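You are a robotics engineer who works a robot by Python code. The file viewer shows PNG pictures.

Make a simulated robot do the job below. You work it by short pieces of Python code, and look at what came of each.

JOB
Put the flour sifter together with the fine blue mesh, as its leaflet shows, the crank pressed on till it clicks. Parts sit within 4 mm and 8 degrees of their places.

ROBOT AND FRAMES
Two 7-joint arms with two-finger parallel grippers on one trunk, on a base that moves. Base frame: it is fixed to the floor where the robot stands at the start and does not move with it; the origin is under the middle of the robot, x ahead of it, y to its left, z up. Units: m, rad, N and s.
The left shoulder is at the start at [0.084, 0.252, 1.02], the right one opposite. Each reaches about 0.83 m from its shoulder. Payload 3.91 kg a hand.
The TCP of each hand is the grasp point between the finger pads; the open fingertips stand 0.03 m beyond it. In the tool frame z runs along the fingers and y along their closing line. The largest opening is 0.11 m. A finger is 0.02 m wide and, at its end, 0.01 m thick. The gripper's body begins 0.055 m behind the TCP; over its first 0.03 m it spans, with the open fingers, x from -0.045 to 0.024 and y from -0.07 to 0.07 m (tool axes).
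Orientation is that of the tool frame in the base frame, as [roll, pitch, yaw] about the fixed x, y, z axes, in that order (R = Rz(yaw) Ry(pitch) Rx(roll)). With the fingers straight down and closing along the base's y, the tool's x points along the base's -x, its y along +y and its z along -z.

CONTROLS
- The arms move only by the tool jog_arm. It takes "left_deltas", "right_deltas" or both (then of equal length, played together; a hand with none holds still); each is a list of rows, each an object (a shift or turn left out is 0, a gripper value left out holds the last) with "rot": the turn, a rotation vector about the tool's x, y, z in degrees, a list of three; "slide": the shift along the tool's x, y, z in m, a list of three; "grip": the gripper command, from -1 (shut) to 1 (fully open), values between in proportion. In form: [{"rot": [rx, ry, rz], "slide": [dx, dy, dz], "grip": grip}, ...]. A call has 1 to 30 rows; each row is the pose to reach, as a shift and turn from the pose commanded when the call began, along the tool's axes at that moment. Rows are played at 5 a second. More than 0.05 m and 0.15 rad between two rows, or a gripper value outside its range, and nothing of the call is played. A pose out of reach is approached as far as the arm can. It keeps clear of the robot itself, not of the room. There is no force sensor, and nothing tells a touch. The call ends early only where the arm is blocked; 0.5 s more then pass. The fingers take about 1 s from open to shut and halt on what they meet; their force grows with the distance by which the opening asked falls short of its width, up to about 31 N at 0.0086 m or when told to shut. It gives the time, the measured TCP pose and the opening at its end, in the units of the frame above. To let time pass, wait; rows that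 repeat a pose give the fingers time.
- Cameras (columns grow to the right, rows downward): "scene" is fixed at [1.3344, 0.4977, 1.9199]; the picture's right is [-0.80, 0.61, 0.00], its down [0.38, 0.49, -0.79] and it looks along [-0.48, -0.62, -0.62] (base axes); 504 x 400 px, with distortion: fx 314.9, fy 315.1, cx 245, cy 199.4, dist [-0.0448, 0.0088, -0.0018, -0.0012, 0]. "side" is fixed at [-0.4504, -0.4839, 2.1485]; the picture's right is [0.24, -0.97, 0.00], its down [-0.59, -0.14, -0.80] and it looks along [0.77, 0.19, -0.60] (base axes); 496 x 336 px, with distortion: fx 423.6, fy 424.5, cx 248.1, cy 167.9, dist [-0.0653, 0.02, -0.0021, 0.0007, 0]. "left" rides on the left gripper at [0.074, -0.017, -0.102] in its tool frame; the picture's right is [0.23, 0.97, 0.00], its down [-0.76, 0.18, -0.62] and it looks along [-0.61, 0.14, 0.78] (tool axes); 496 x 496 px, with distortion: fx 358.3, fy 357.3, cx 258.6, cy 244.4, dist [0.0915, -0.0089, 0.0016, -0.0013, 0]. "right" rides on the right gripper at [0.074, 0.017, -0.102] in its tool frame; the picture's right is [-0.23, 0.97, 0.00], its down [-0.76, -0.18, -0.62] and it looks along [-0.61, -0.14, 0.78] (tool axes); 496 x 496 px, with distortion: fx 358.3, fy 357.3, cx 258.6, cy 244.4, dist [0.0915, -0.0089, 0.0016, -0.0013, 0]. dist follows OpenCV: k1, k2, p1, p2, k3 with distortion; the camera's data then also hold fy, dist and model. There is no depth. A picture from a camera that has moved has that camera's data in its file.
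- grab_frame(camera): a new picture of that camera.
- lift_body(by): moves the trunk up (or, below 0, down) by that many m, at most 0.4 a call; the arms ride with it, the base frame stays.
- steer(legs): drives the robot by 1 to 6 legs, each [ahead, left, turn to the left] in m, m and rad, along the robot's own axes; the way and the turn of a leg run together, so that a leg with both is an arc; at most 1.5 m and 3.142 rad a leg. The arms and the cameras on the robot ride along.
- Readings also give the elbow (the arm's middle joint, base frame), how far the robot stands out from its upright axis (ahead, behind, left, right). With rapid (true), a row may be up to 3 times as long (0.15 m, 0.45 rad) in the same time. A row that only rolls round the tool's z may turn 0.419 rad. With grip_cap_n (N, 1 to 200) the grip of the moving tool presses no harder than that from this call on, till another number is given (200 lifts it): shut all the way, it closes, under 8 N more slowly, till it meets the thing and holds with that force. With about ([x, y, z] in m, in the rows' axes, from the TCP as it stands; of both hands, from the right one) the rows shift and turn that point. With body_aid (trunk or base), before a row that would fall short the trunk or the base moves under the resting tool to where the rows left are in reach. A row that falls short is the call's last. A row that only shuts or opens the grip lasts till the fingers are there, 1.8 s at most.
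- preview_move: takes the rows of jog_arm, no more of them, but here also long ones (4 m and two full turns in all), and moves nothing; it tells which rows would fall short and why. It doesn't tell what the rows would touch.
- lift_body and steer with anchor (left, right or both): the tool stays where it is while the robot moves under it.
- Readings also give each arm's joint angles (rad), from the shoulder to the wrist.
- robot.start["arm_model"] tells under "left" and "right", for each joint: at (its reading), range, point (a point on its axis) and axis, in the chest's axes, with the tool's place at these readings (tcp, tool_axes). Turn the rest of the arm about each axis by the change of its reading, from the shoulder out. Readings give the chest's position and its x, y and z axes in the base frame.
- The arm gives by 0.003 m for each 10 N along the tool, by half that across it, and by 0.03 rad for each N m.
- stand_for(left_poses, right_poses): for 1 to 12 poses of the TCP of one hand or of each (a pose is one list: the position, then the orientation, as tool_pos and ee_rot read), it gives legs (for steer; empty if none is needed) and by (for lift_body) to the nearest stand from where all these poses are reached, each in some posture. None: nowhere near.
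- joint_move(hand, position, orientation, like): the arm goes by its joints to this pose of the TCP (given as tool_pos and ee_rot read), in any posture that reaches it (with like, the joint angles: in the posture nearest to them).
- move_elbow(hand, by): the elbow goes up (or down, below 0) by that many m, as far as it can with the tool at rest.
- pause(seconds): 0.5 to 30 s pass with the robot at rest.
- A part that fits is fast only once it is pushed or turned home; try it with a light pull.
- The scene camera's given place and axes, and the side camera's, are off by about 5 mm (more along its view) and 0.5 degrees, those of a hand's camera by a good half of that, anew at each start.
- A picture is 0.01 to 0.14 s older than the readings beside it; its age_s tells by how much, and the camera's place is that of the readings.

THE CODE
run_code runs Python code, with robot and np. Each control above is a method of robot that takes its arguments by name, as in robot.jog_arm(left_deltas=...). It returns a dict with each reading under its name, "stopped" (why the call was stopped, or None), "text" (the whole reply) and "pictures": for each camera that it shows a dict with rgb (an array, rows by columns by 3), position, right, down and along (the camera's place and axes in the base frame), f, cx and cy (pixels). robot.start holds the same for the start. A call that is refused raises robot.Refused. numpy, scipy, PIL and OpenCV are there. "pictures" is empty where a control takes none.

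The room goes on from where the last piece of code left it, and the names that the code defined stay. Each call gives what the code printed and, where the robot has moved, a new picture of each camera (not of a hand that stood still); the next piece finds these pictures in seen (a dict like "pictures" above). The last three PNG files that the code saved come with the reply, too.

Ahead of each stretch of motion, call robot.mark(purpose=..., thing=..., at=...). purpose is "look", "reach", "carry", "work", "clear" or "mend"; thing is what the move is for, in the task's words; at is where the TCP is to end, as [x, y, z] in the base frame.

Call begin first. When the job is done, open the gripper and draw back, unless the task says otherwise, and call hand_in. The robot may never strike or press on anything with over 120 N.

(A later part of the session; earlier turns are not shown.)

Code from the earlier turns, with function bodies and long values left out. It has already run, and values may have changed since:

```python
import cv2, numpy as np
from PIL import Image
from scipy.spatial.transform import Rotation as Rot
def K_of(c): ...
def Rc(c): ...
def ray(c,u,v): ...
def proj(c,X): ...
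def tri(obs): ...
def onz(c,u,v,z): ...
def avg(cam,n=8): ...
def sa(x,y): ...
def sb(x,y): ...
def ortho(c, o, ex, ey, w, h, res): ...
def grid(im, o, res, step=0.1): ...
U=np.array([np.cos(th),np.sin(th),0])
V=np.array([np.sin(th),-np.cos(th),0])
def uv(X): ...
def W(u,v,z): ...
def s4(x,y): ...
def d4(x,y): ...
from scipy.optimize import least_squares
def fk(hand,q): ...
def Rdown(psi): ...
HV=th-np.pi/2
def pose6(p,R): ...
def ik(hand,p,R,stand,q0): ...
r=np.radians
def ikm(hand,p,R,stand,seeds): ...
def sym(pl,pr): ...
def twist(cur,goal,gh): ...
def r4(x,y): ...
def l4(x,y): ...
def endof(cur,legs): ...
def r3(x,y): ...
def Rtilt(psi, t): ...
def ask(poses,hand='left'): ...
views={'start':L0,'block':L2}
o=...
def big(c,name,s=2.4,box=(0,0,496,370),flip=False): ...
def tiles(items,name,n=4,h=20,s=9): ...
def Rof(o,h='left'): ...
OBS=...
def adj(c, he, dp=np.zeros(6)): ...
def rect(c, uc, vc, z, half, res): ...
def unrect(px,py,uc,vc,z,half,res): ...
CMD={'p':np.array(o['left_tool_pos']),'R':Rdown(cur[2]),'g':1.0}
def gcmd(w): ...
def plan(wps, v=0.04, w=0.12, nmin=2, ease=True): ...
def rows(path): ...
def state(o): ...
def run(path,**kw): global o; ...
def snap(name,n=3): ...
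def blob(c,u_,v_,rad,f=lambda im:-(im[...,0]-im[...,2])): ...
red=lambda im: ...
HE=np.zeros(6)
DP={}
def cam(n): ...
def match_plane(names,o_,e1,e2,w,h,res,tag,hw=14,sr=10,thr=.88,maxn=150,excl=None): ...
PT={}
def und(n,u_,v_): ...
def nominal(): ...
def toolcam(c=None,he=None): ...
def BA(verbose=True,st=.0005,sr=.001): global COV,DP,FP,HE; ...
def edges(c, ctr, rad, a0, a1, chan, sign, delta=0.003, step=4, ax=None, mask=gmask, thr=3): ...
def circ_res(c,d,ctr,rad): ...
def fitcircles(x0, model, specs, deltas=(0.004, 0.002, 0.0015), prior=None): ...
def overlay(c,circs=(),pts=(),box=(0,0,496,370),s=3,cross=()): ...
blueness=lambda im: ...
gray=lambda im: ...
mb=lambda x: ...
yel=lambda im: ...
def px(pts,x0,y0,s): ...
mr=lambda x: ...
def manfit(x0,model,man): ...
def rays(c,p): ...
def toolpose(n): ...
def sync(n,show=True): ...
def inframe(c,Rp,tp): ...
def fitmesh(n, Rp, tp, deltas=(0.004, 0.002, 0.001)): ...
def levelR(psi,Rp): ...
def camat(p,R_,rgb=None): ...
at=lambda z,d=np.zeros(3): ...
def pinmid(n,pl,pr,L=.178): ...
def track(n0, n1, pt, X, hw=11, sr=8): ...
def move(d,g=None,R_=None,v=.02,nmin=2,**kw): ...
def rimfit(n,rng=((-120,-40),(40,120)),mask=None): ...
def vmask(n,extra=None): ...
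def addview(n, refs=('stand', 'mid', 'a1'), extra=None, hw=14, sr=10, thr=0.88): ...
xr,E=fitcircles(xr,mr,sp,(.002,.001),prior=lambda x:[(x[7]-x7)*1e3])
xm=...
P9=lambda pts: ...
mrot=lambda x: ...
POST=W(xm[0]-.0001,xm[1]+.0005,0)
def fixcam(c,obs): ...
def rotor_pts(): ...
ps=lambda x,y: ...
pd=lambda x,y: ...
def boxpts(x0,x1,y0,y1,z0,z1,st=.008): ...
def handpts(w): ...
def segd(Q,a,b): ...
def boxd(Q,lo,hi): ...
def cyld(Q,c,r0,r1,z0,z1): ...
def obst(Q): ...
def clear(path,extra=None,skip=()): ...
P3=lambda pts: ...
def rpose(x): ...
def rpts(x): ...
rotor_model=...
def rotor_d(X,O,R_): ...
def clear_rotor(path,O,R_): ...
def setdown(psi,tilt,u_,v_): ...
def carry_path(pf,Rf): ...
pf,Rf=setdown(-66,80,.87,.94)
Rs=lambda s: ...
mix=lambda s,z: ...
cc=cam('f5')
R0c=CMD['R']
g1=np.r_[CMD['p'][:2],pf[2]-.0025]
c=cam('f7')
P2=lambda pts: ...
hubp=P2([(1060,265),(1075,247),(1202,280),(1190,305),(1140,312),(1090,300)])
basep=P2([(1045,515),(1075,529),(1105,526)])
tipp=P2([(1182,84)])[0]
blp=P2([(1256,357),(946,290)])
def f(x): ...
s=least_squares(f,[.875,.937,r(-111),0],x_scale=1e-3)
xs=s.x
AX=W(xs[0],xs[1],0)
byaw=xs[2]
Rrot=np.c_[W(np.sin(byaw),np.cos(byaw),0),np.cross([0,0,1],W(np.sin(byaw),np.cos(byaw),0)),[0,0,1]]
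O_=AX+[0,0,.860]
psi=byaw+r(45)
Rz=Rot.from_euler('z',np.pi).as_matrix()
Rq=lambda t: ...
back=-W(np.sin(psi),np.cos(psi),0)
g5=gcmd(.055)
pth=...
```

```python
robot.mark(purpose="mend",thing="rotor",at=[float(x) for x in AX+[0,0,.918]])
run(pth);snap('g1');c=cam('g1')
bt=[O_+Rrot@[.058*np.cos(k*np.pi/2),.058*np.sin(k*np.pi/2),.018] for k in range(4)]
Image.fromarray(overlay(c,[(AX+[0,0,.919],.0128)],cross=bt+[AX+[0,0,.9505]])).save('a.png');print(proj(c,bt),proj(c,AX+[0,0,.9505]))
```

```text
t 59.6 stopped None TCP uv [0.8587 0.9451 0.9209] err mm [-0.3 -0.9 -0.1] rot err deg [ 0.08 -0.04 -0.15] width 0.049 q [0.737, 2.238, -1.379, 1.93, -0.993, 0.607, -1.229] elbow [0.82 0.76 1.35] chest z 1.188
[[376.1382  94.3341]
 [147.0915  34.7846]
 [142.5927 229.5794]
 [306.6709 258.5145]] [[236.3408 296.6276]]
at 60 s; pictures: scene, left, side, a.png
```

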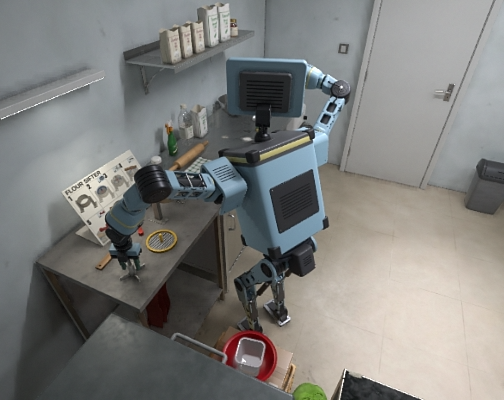

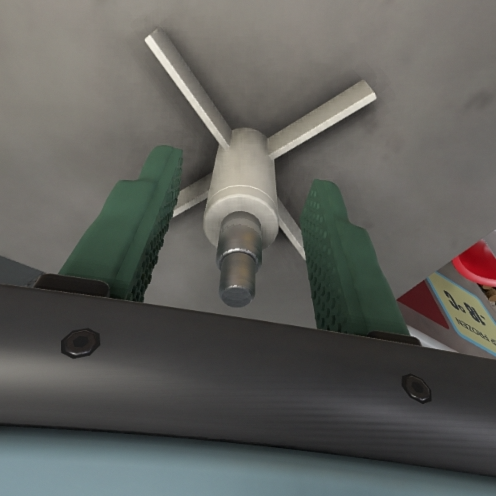

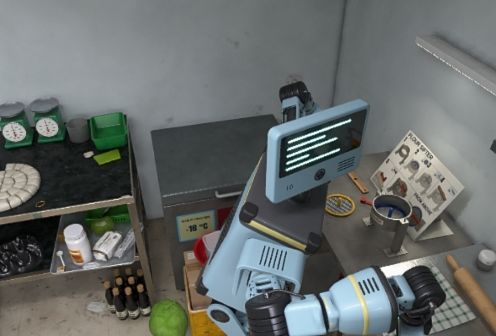

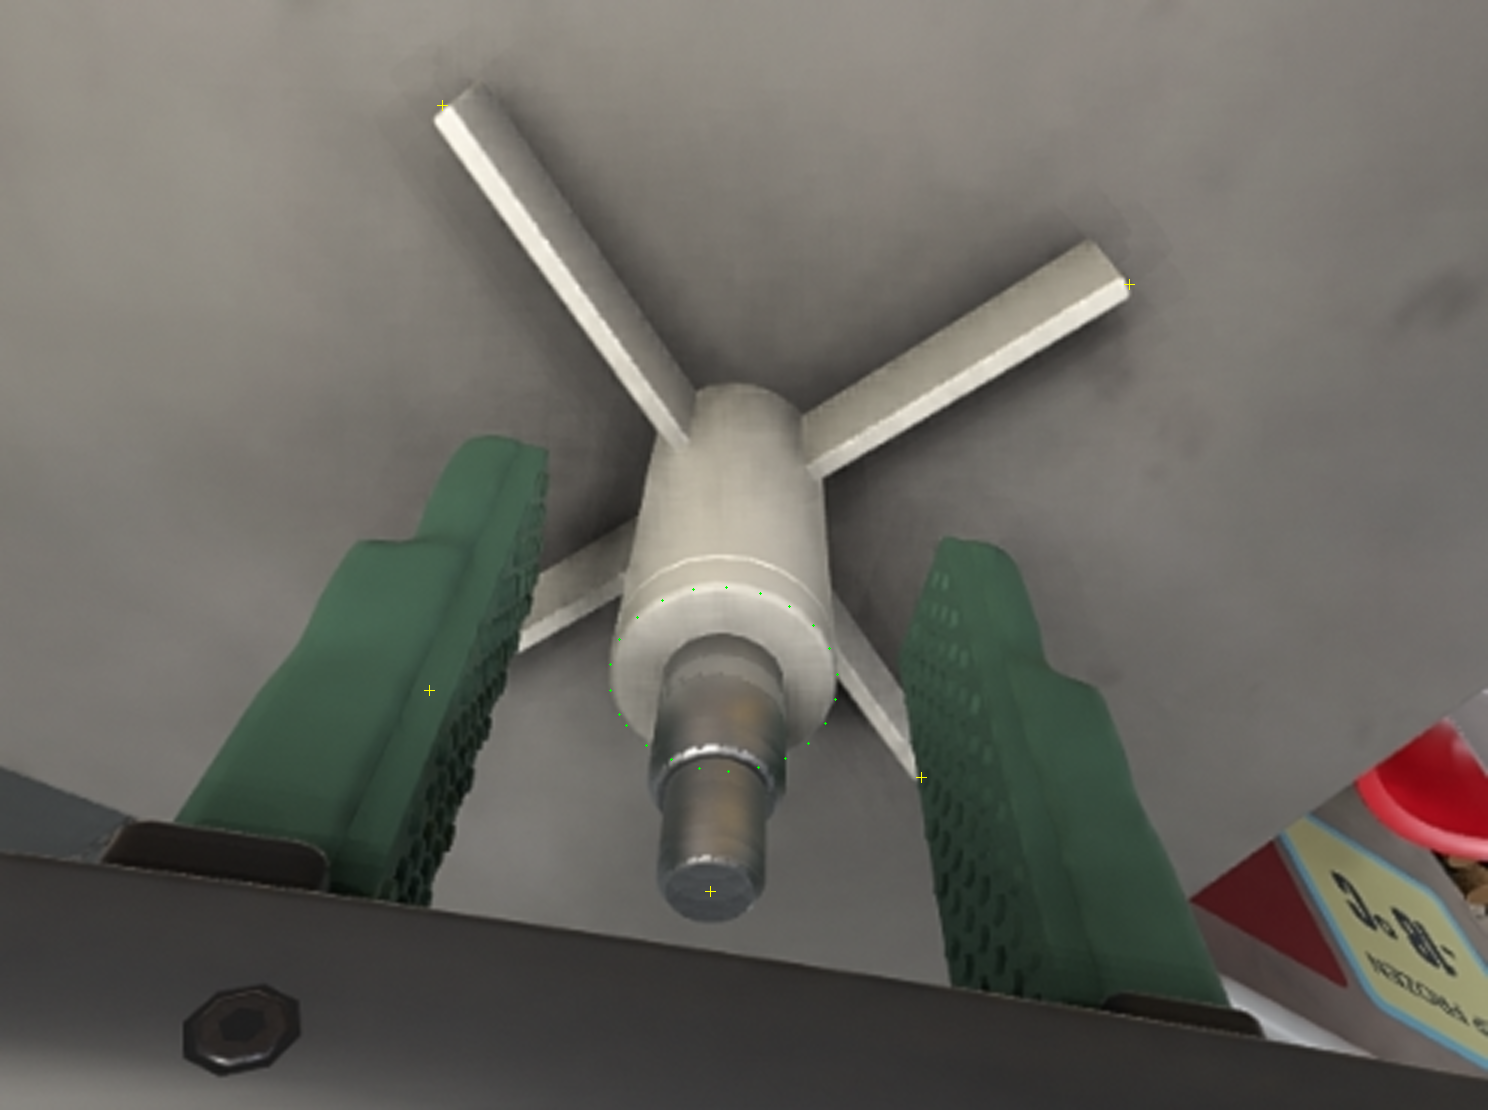

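```python
sync('g1');R0c=CMD['R'];g1=np.r_[AX[:2],.917]
robot.mark(purpose="mend",thing="rotor",at=[float(x) for x in g1])
run([(g1,R0c,gcmd(.036)),(g1,R0c,-1.),(g1,R0c,-1.)],grip_cap_n=14);snap('g2')
if o['left_gripper_width']>.02:
    robot.mark(purpose="carry",thing="rotor",at=[float(POST[0]),float(POST[1]),1.028])
    run(plan([(g1+[0,0,.04],R0c,-1.)],v=.016));snap('g3')
    Image.fromarray(np.hstack([overlay(cam(n),box=(100,0,400,330),s=2.5 if False else 3) for n in('g2','g3')])).save('a.png')
```

```text
cam-vs-reading mm [-0.4  0.5  0.5] deg [-0.06  0.11 -0.09]
t 61.5 stopped None TCP uv [0.8597 0.9465 0.9176] err mm [0.6 0.6 0.6] rot err deg [ 0.03 -0.05  0.04] width 0.0253 q [0.735, 2.227, -1.384, 1.923, -0.997, 0.599, -1.229] elbow [0.82 0.76 1.35] chest z 1.188
t 62.5 stopped None TCP uv [0.8577 0.9456 0.9589] err mm [-1.4 -0.4  1.9] rot err deg [-0.08 -0.    0.04] width 0.0248 q [0.771, 2.32, -1.346, 1.951, -0.948, 0.689, -1.265] elbow [0.81 0.74 1.37] chest z 1.188
at 63 s; pictures: scene, left, side, a.png
```

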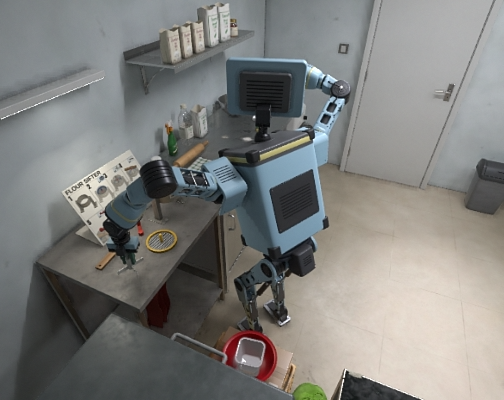

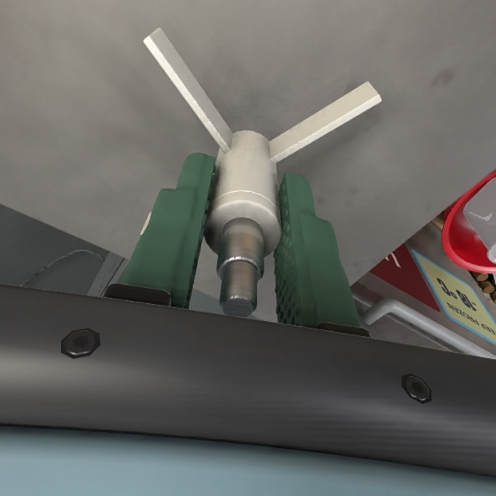

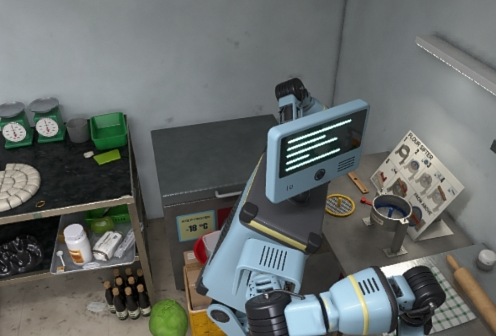

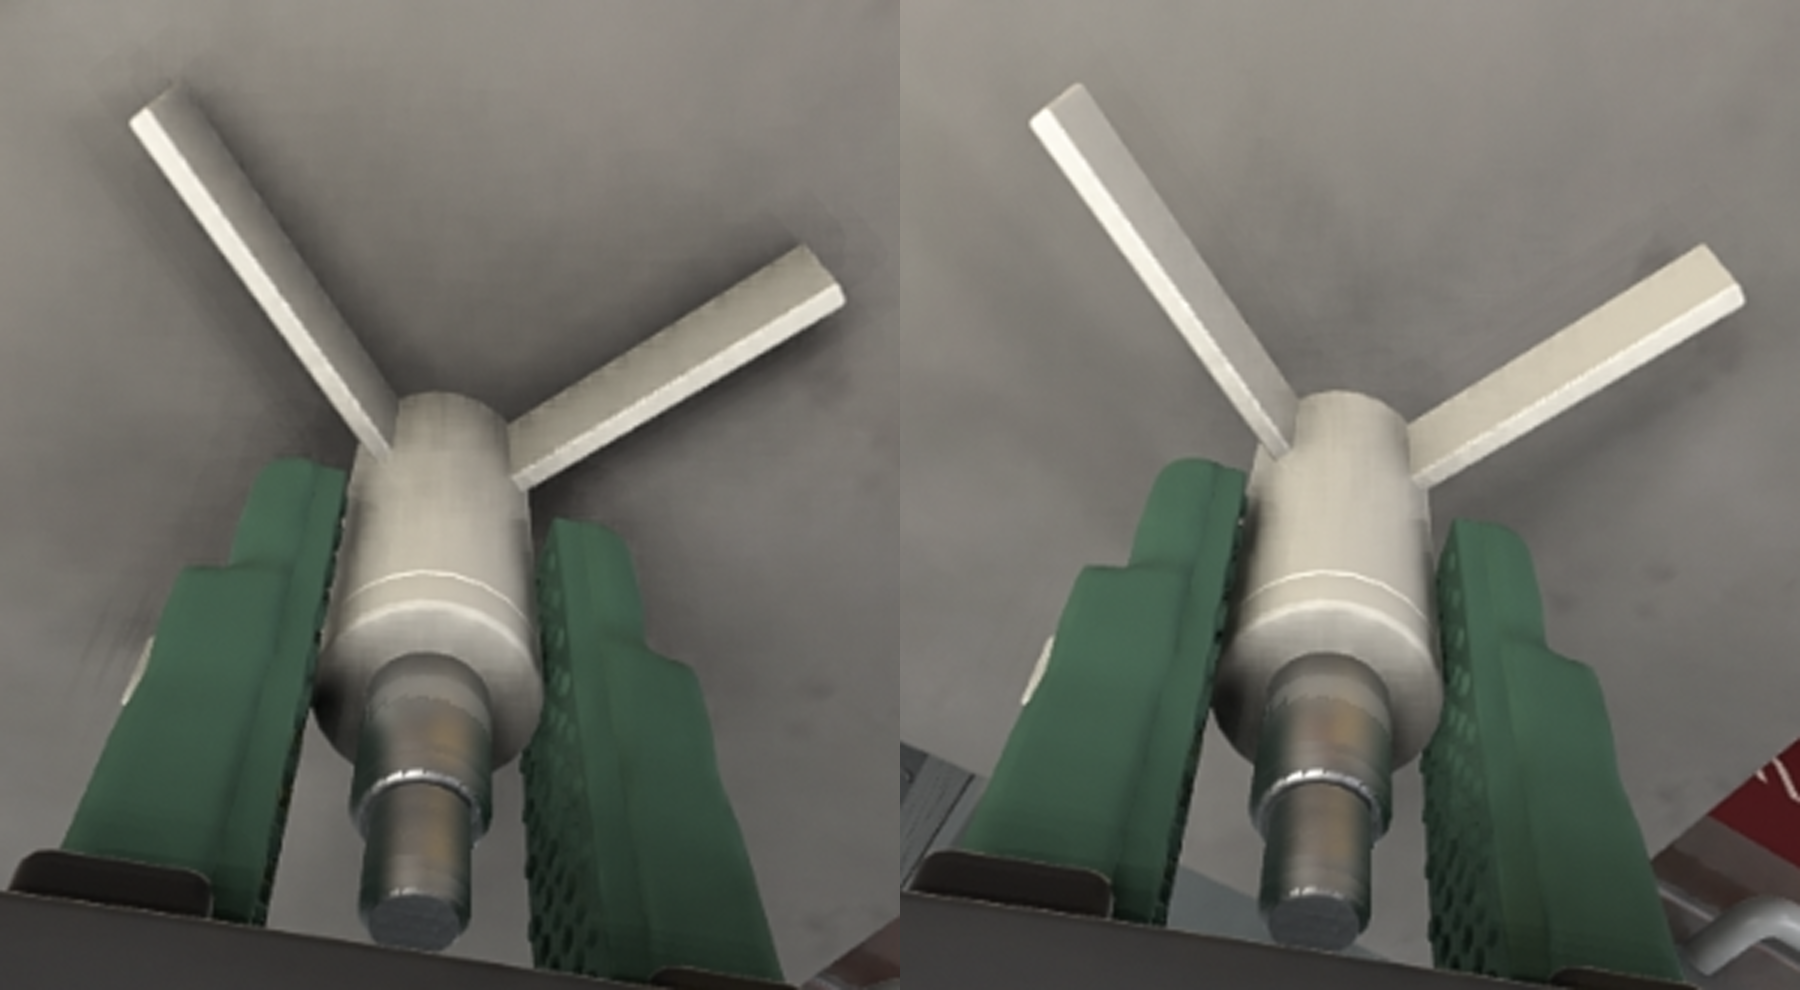

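```python
t=toolcam(views['g3']);PP=lambda pts:px([(x-900,y) for x,y in pts],100,0,3)
ob=PP([(1314,921),(1040,115),(1741,292)]);hubp=PP([(1213,690),(1240,632),(1330,603),(1410,635),(1442,700)]);basep=PP([(1302,400),(1340,391),(1380,398),(1403,417)])
def rp(x): return np.diag([-1,1,-1.])@Rot.from_rotvec([x[3],x[4],0]).as_matrix()@Rot.from_euler('z',x[5]).as_matrix(),x[:3]
def f(x):
    c=inframe(t,*rp(x));return np.r_[(proj(c,[[0,0,.0905],[0,.058,.018],[-.058,0,.018]])-ob).ravel()/.3,circ_res(c,rays(c,hubp),np.array([0,0,.059]),.0128)/.0003,circ_res(c,rays(c,basep),np.array([0,0,0.]),.0128)/.0003,x[3:5]/.02]
best=min((least_squares(f,[0,0,.057,0,0,r(a)],x_scale=1e-3) for a in(45,135,-45,-135)),key=lambda s:s.cost)
if best.cost>100:
    def f(x):
        c=inframe(t,*rp(x));return np.r_[(proj(c,[[0,0,.0905],[-.058,0,.018],[0,.058,.018]])-ob).ravel()/.3,circ_res(c,rays(c,hubp),np.array([0,0,.059]),.0128)/.0003,circ_res(c,rays(c,basep),np.array([0,0,0.]),.0128)/.0003,x[3:5]/.02]
    best=min((least_squares(f,[0,0,.057,0,0,r(a)],x_scale=1e-3) for a in(45,135,-45,-135)),key=lambda s:s.cost)
print(best.x[:3],np.degrees(best.x[3:]),best.fun.round(1))
Rp,tp=rp(best.x);part=rotor_model@Rp.T+tp
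def yawof(v): return np.degrees(np.arctan2(v@U,v@V))
R_=levelR(HV+r(47),Rp);e=(yawof(R_@Rp[:,0])-2+45)%90-45;Rb=levelR(HV+r(47-e),Rp);print(e,yawof(Rb@Rp[:,0]))
sync('g3');at=lambda z,d=np.zeros(3):POST+[0,0,z]-Rb@tp+d
pth=plan([(W(.82,.96,1.03),Rdown(HV+r(105)),-1.),(W(.70,1.0,1.115),Rdown(HV+r(85)),-1.),(W(.56,1.045,1.138),Rdown(HV+r(62)),-1.),(at(1.068,.012*U),Rb,-1.),(at(1.045),Rb,-1.),(at(1.024),Rb,-1.)],v=.026,w=.1)
clear(pth,part);print(robot.preview_move(left_deltas=rows(pth+[(at(.968),Rb,-1.)]))['text']);clear([(at(.966),Rb,gcmd(.045))])
```

```text
[-0.0006  0.0001  0.0578] [ 0.1851 -0.1141 45.5698] [-0.  -0.4 -0.3  0.2  0.4  0.3 -0.8  0.6  0.7 -0.2 -0.7 -0.8 -0.5  0.7
 -0.2  0.2 -0.1]
0.5698477138392946 91.99999999999996
cam-vs-reading mm [ 1.1 -0.8 -0.6] deg [-0.03  0.06  0.1 ]
21 rows; clearances under 35 mm: [(('part', 'rim'), (0.013, 20)), (('part', 'postR'), (0.016, 20)), (('part', 'postL'), (0.02, 20))]
every row is in reach
1 rows; clearances under 35 mm: [(('finger', 'rim'), (0.023, 0)), (('finger', 'postR'), (0.034, 0)), (('body', 'postL'), (0.035, 0))]
at 63 s; pictures: scene, side
```

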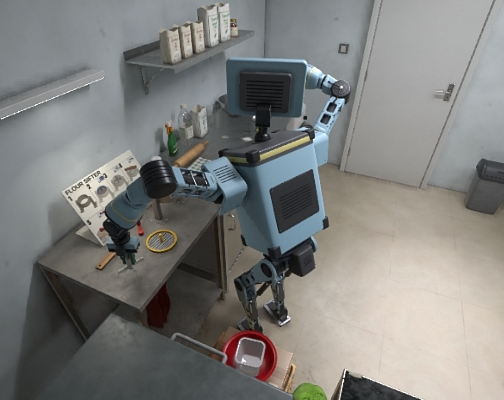

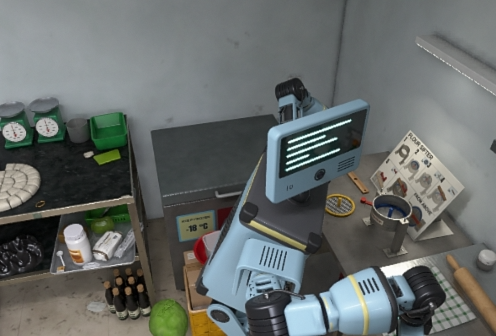

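```python
def shift(n0,n1,box,sr=6):
    x0,y0,x1,y1=box;g=lambda n:cv2.GaussianBlur(np.hypot(*np.gradient(cv2.GaussianBlur(gray(views[n]['rgb'].astype(np.float32)),(0,0),.8))),(0,0),.8).astype(np.float32)
    s_=cv2.matchTemplate(g(n1)[y0-sr:y1+sr,x0-sr:x1+sr],g(n0)[y0:y1,x0:x1],cv2.TM_CCOEFF_NORMED);_,mx,_,(a,b)=cv2.minMaxLoc(s_);return a-sr,b-sr,round(mx,2)
robot.mark(purpose="carry",thing="rotor",at=[float(x) for x in at(.968)])
run(pth[:9]);snap('g4',1);sh=shift('g3','g4',(222,180,262,300));print(sh)
if o['left_gripper_width']>.02 and abs(sh[0])+abs(sh[1])<=1:
    run(pth[9:]);snap('g5');print(shift('g3','g5',(222,180,262,300)))
    Image.fromarray(overlay(cam('g5'),[mr(xr)['o'],mb(xm)['it']],cross=[PT['pinL'],PT['pinR'],POST+[0,0,1.0135],POST+[0,0,.969]])).save('a.png')
```

```text
t 64.8 stopped None TCP uv [0.7104 0.9983 1.1116] err mm [ 0.8  1.4 -0.3] rot err deg [-0.43 -0.14 -0.01] width 0.0248 q [0.951, 2.32, -0.709, 2.089, -1.023, 1.279, -1.185] elbow [0.82 0.72 1.37] chest z 1.1882
(0, 0, 0.83)
t 67.6 stopped None TCP uv [0.4422 1.0689 1.0805] err mm [ 1.1  2.9 -1.3] rot err deg [-0.05  0.03  0.13] width 0.0248 q [-0.106, 2.36, 0.401, 1.958, -0.981, 1.14, -1.251] elbow [0.68 0.91 1.38] chest z 1.1879
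(0, 0, 0.49)
at 68 s; pictures: scene, left, side, a.png
```

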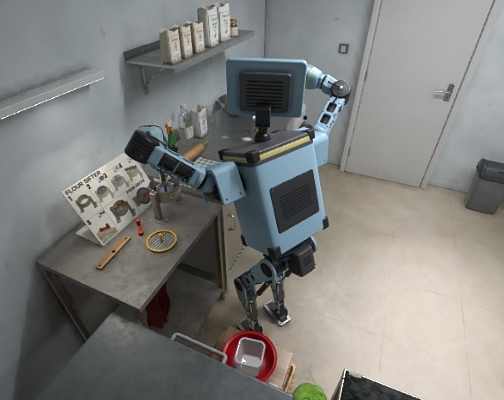

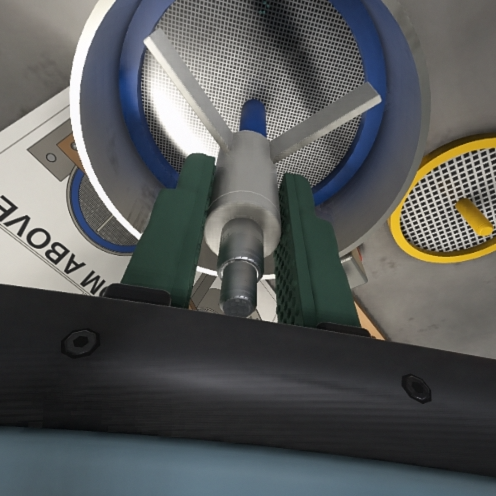

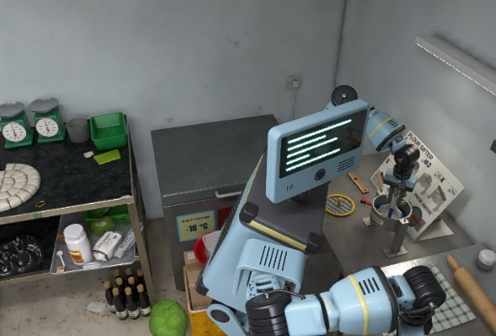

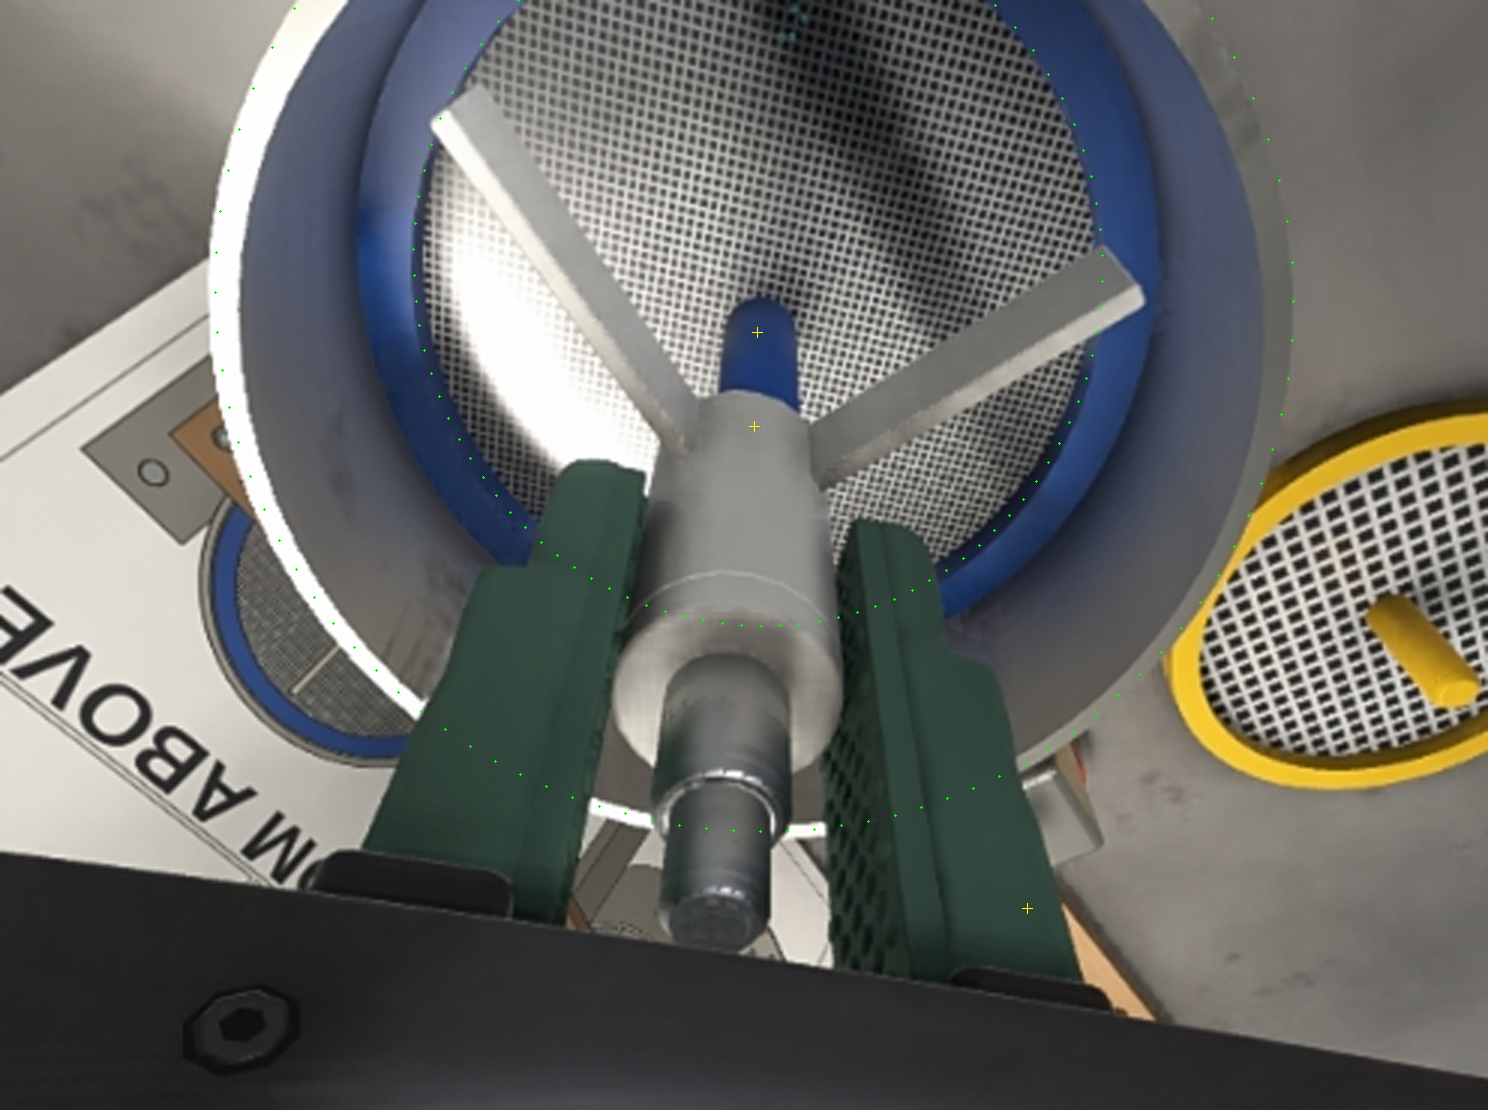

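```python
def localize(n,circs,pts=(),mask=None,deltas=(.003,.0015,.001),leaf=True):
    # circs: (centre,radius,a0,a1,chan,sign); pts: (X,pixel,sigma)
    x=np.zeros(6);pts=list(pts)
    if leaf: pts+=[(PT[k],a[1:],.4) for k in OBS if k.startswith('_L') for a in OBS[k] if a[0]==n]
    for dl in deltas:
        c=adj(views[n],HE,x);E=[edges(c,*s[:6],dl,3,mask=mask) for s in circs]
        def f(x):
            c=adj(views[n],HE,x)
            return np.concatenate([circ_res(c,rays(c,e),s[0],s[1])/.00025 for s,e in zip(circs,E) if len(e)]+[(proj(c,X)[0]-p)/sg for X,p,sg in pts]+[x[:3]/.001,x[3:]/.0015])
        s=least_squares(f,x,loss='soft_l1',x_scale=1e-3);x=s.x
    DP[n]=x;print(n,'edges',[len(e) for e in E],'pts',len(pts),'dp',(x*1e3).round(2),'median',np.median(np.abs(s.fun)).round(2));return E
rmask=[[[135,20],[170,20],[240,120],[285,120],[365,72],[392,100],[290,175],[295,330],[195,330],[205,140]]]
def body_circs(): return [(W(*xr[:3]),xr[4],-130,130,gray,1),(W(*xm[:3]),.0707,-130,130,blueness,-1)]
addview('g5',refs=('r0','stand'),extra=rmask+[[[65,0],[440,0],[400,210],[300,290],[140,245],[68,120]]])
E=localize('g5',body_circs(),mask=vmask('g5',rmask))
p,R_=toolpose('g5');POST=W(xm[0],xm[1],0);d=uv(p+R_@tp-POST);print('rotor base - post mm',d[:2]*1e3,'z',d[2],'tilt',uv(R_@Rp[:,2]))
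Image.fromarray(overlay(cam('g5'),[mr(xr)['i'],mb(xm)['ot'],(POST+[0,0,.969],.007),(POST+[0,0,1.0],.007)],E)).save('a.png')
```

```text
g5 leaflet points 3
g5 edges [55, 54] pts 3 dp [ 1.49 -0.72  1.45  4.6  -3.94 -6.9 ] median 0.37
rotor base - post mm [1.4545 2.727 ] z 1.0227556506244782 tilt [ 0.0065 -0.0031  1.    ]
at 68 s; pictures: a.png
```

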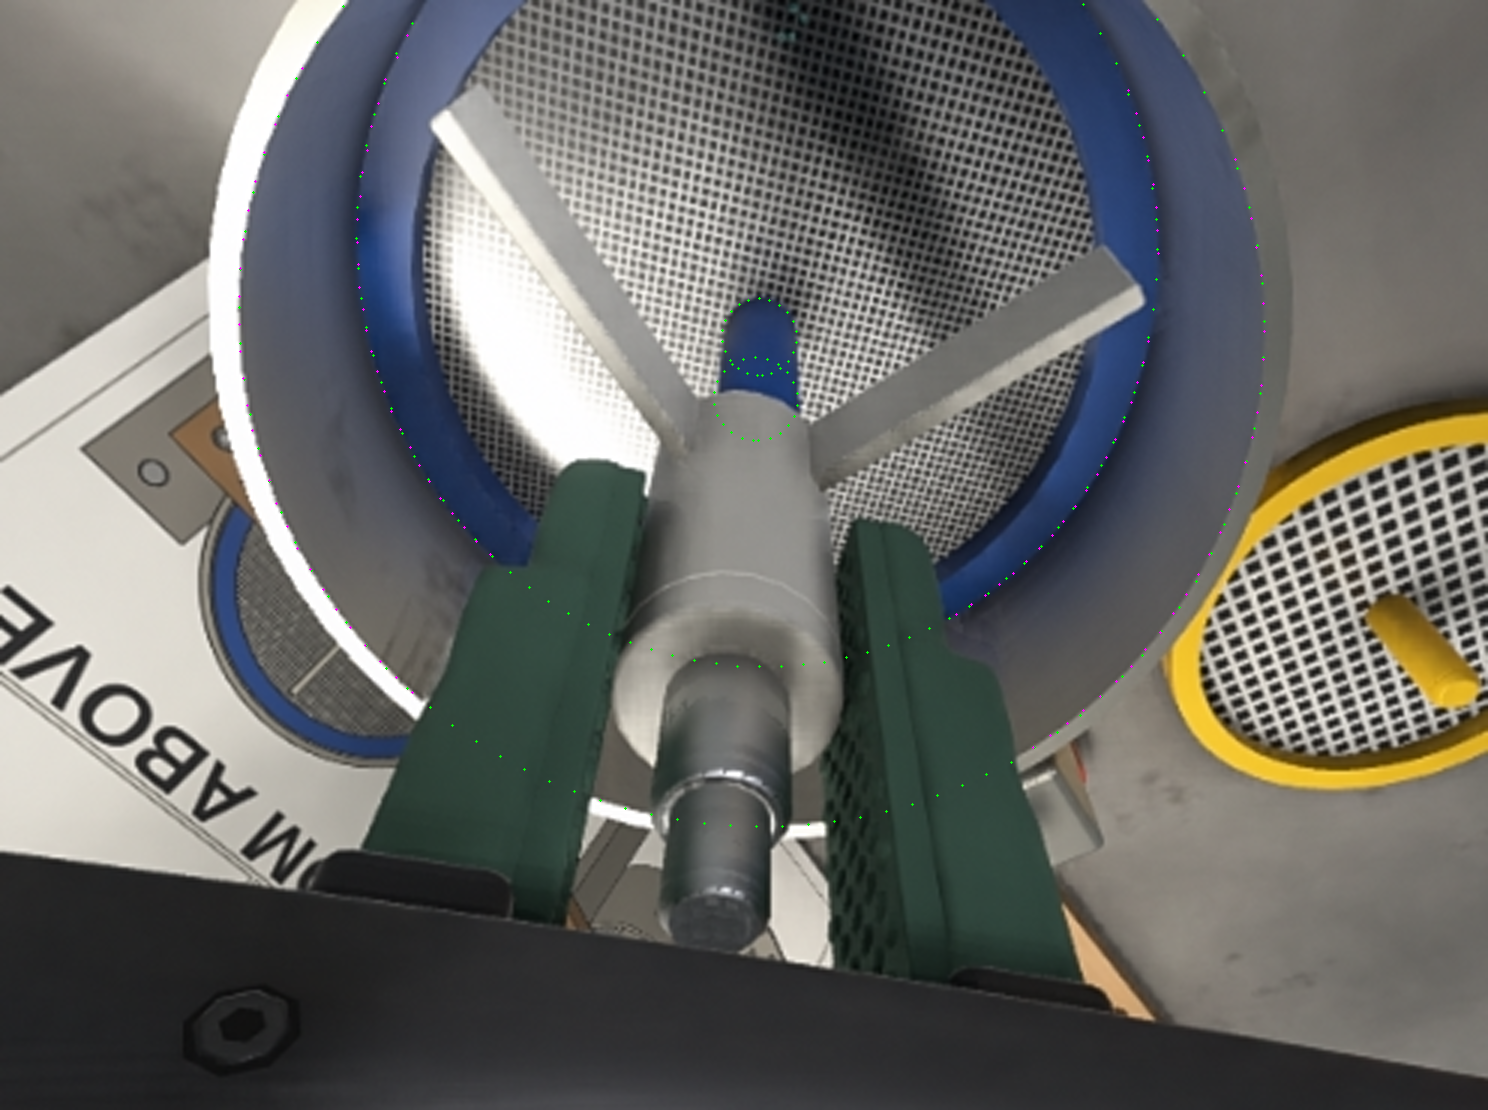

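```python
def localize(n,circs,pts=(),mask=None,deltas=(.003,.0015,.001),leaf=True,se=.0008):
    x=np.zeros(6);pts=list(pts)
    if leaf: pts+=[(PT[k],a[1:],.4) for k in OBS if k.startswith('_L') for a in OBS[k] if a[0]==n]
    for dl in deltas:
        c=adj(views[n],HE,x);E=[edges(c,*s[:6],dl,3,mask=mask) for s in circs]
        def f(x):
            c=adj(views[n],HE,x);rb=lambda e:e/(1+(e/.0004)**2)**.35
            return np.concatenate([rb(circ_res(c,rays(c,e),s[0],s[1]))/se for s,e in zip(circs,E) if len(e)]+[(proj(c,X)[0]-p)/sg for X,p,sg in pts]+[x[:3]/.001,x[3:]/.0012])
        s=least_squares(f,x,x_scale=1e-3);x=s.x
    DP[n]=x;print(n,'edges',[len(e) for e in E],'pts',len(pts),'dp',(x*1e3).round(2),'cost',round(s.cost,1));return E
E=localize('g5',body_circs(),mask=vmask('g5',rmask))
p,R_=toolpose('g5');d=uv(p+R_@tp-POST);print('rotor base - post mm',d[:2]*1e3,'z',d[2],'tilt',uv(R_@Rp[:,2]))
sync('g5');p0=CMD['p'].copy();R0c=CMD['R'];dd=W(-d[0],-d[1],0)
if np.hypot(d[0]-.0014,d[1]-.0028)<.001:
    run([(p0+dd+[0,0,-z],R0c,-1.) for z in(.002,.005,.009,.014,.020)]);snap('g6');print(shift('g3','g6',(222,180,262,300)))
    E=localize('g6',body_circs(),mask=vmask('g6',rmask));p,R_=toolpose('g6');d=uv(p+R_@tp-POST);print('rotor base - post mm',d[:2]*1e3,'z',d[2])
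    Image.fromarray(overlay(cam('g6'),[mr(xr)['i'],mb(xm)['ot'],(POST+[0,0,.969],.007)],E,cross=[p+R_@(Rp@q+tp) for q in np.array([[0,0,.0905],[0,.058,.018],[-.058,0,.018],[0,-.058,.018],[.058,0,.018]])])).save('a.png')
```

```text
g5 edges [55, 54] pts 3 dp [ 0.33 -1.28  1.16 -0.16 -0.05 -1.13] cost 8.0
rotor base - post mm [1.3975 3.0246] z 1.0229340161591887 tilt [-0.001   0.0002  1.    ]
cam-vs-reading mm [ 0.4 -0.3  0.2] deg [0.07 0.03 0.08]
t 69.0 stopped None TCP uv [0.4408 1.0648 1.062 ] err mm [-0.4 -0.8  1.3] rot err deg [-0.11  0.07 -0.04] width 0.0248 q [-0.148, 2.349, 0.407, 1.986, -1.028, 1.103, -1.21] elbow [0.68 0.92 1.37] chest z 1.1883
(1, 0, 0.52)
g6 edges [47, 50] pts 0 dp [-0.03 -1.34  0.89  0.42 -0.29 -0.24] cost 5.0
rotor base - post mm [-0.1962 -0.5116] z 1.0033357255273356
at 69 s; pictures: scene, left, side, a.png
```

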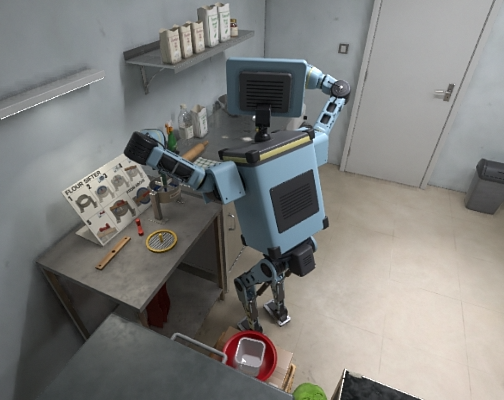

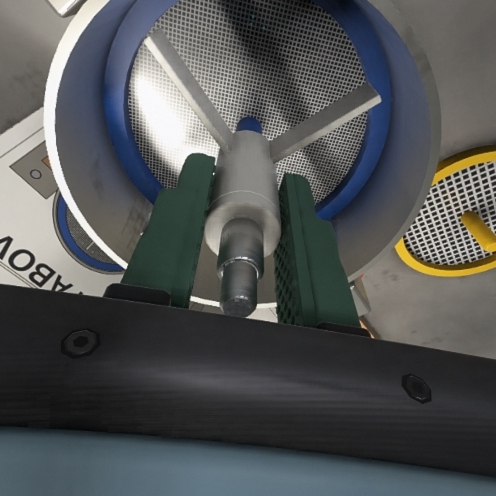

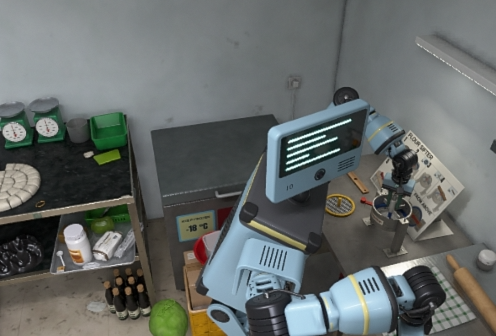

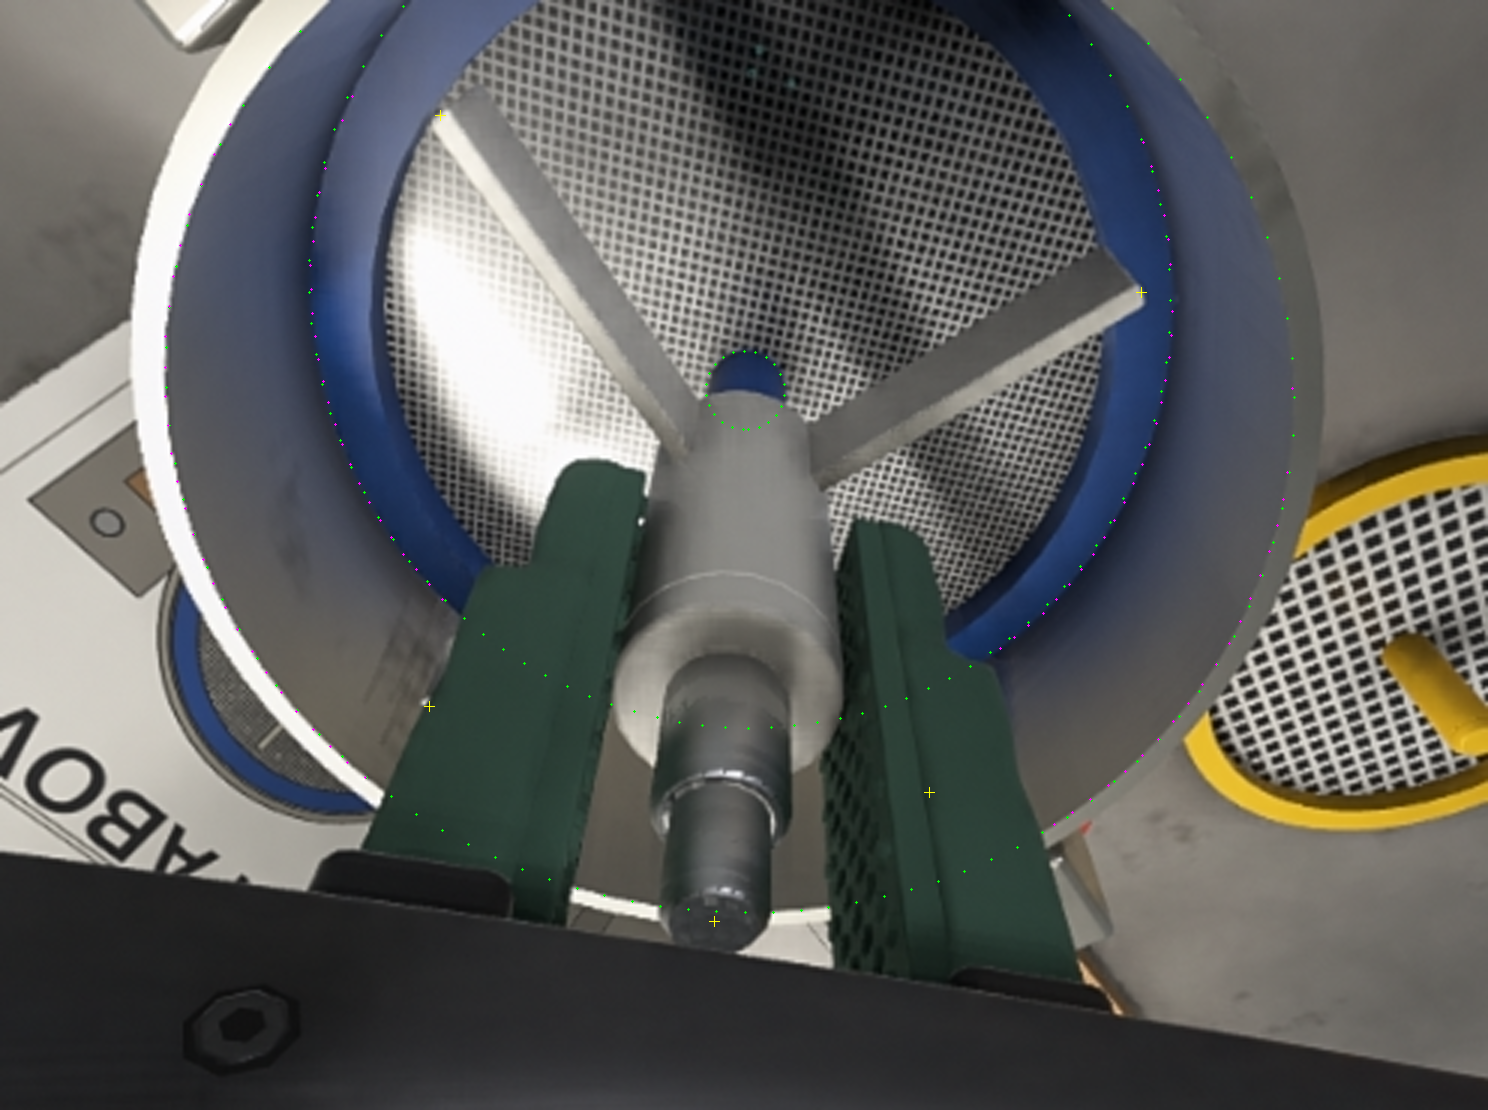

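```python
BODY=W(.4430,1.0661,0);d=uv(p+R_@tp-BODY)
robot.mark(purpose="carry",thing="rotor",at=[float(x) for x in CMD['p']+W(-d[0],-d[1],.9685-d[2])])
move(W(-d[0],-d[1],.9685-d[2]),v=.009);snap('g7');print(shift('g3','g7',(222,180,262,300)))
E=localize('g7',[(W(*xr[:3]),xr[4],-170,170,gray,1)],mask=vmask('g7',rmask));p,R_=toolpose('g7');d=uv(p+R_@tp-BODY);print('rotor base - axis mm',d[:2]*1e3,'z',d[2])
Image.fromarray(overlay(cam('g7'),[mr(xr)['i'],mb(xm)['ot']],E,cross=[p+R_@(Rp@q+tp) for q in np.array([[0,0,.0905],[0,.058,.018],[-.058,0,.018],[0,-.058,.018],[.058,0,.018]])])).save('a.png')
```

```text
t 70.1 stopped None TCP uv [0.4405 1.0652 1.0259] err mm [-2.3 -1.1 -0. ] rot err deg [-0.03 -0.01 -0.04] width 0.0248 q [-0.215, 2.349, 0.382, 2.005, -1.086, 1.019, -1.182] elbow [0.67 0.93 1.37] chest z 1.1883
(1, 0, 0.56)
g7 edges [30] pts 0 dp [ 0.44 -0.7   1.2   0.13  0.09  0.01] cost 1.2
rotor base - axis mm [-0.786  -1.3861] z 0.9687176814947317
at 70 s; pictures: scene, left, side, a.png
```

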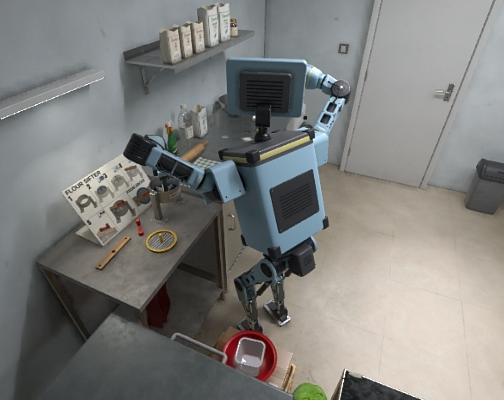

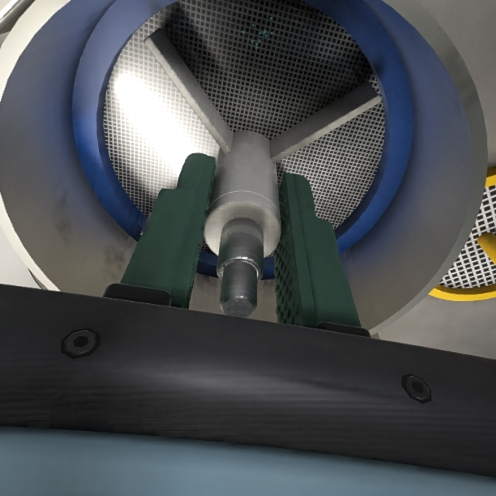

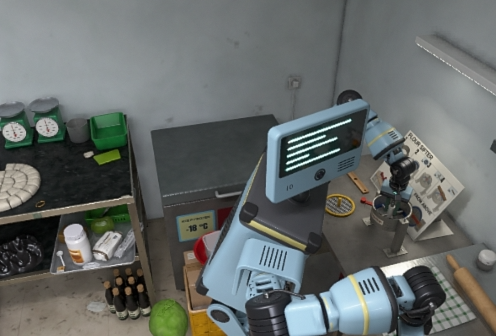

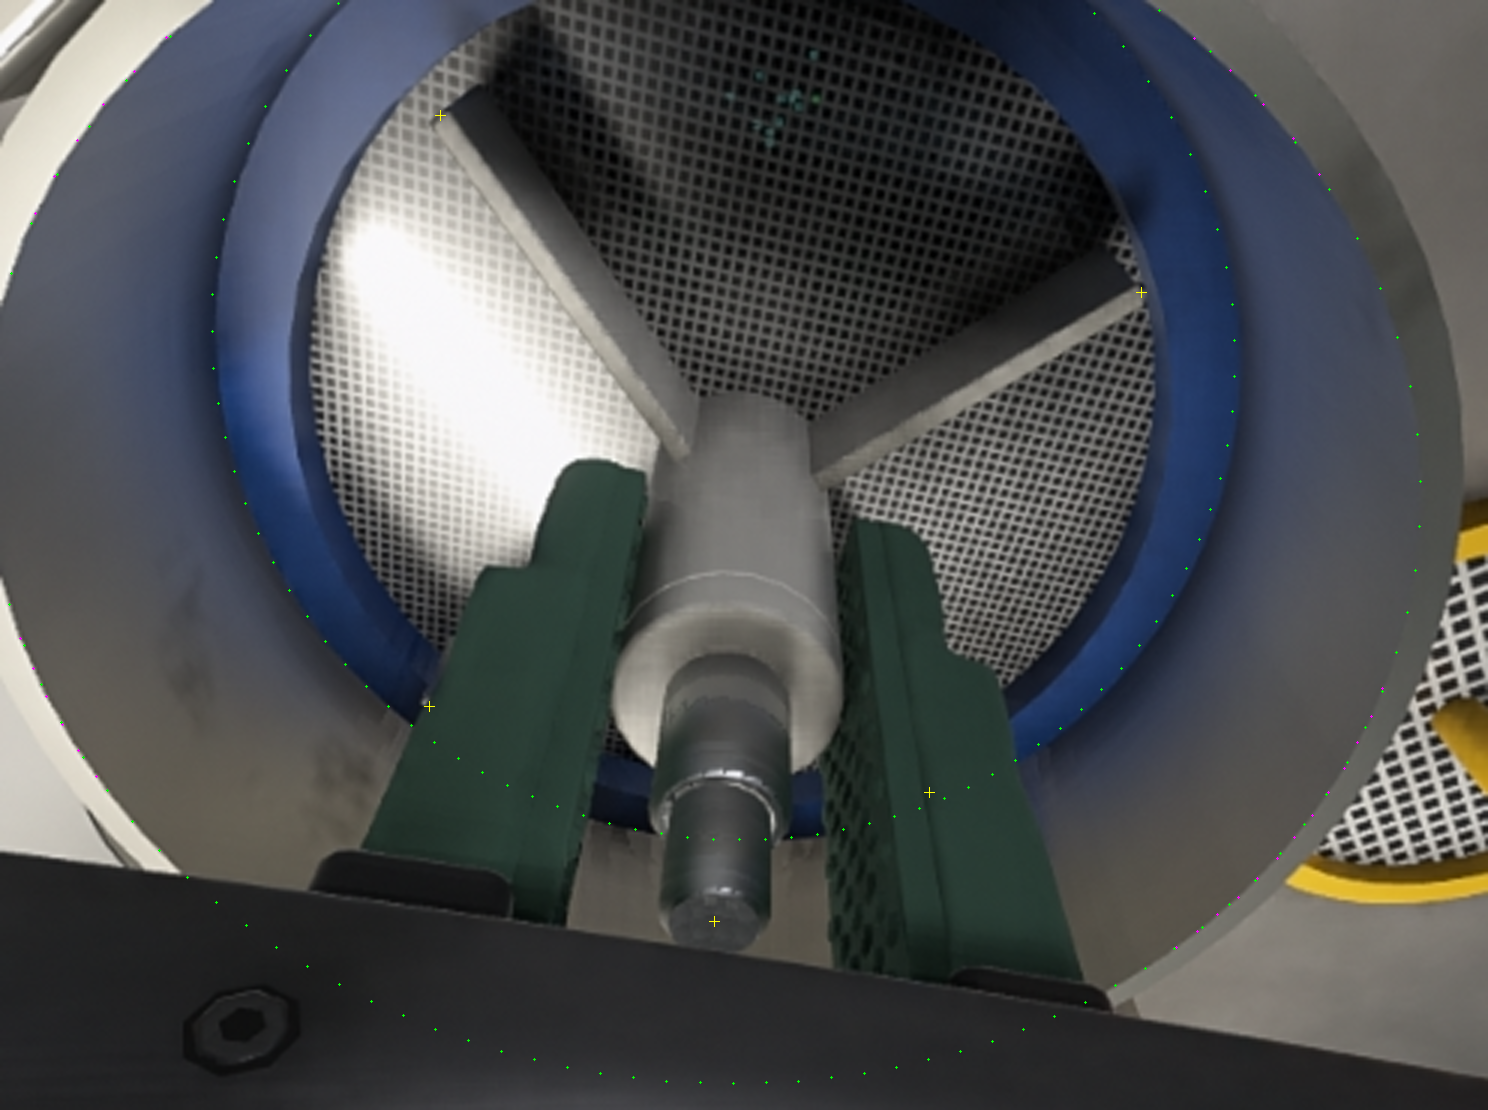

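```python
sync('g7');R0c=CMD['R'];g1=CMD['p']+W(.001,.0016,-.001);g5=gcmd(.048)
robot.mark(purpose="carry",thing="rotor",at=[float(x) for x in g1])
run([(g1,R0c,-1.)])
w=W(.49,1.07,1.135);CM=dict(CMD);CMD['g']=g5
pth=[(g1,R0c,g5)]+plan([(g1+[0,0,.05],R0c,g5),(W(.452,1.067,1.112),Rdown(HV+r(58)),gcmd(.055)),(w,Rdown(HV+r(75)),gcmd(.065))],v=.028);clear(pth)
# the picture is taken where the hand is just clear of the shaft
k=[i for i,x in enumerate(pth) if x[0][2]>1.11][0]
robot.mark(purpose="clear",thing="rotor",at=[float(x) for x in pth[k][0]])
run(pth[:k+1]);snap('b0')
Image.fromarray(overlay(cam('b0'),[mr(xr)['i'],(BODY+[0,0,1.0275],.0128)],cross=[PT['pinL'],PT['pinR'],BODY+[0,0,1.059]])).save('a.png')
```

```text
cam-vs-reading mm [ 1.4 -0.8  0.6] deg [ 0.08 -0.   -0.02]
t 70.5 stopped None TCP uv [0.4431 1.0659 1.0247] err mm [ 0.2 -0.1 -0.8] rot err deg [-0.   -0.04 -0.05] width 0.0248 q [-0.22, 2.347, 0.382, 2.0, -1.087, 1.018, -1.185] elbow [0.68 0.93 1.37] chest z 1.1883
7 rows; clearances under 35 mm: [(('finger', 'rim'), (0.022, 0))]
t 72.2 stopped None TCP uv [0.4597 1.0678 1.1187] err mm [ 0.8  0.2 -2. ] rot err deg [-0.13 -0.2  -0.08] width 0.0582 q [0.007, 2.346, 0.37, 1.934, -0.922, 1.23, -1.037] elbow [0.7  0.89 1.39] chest z 1.1882
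at 72 s; pictures: scene, left, side, a.png
```

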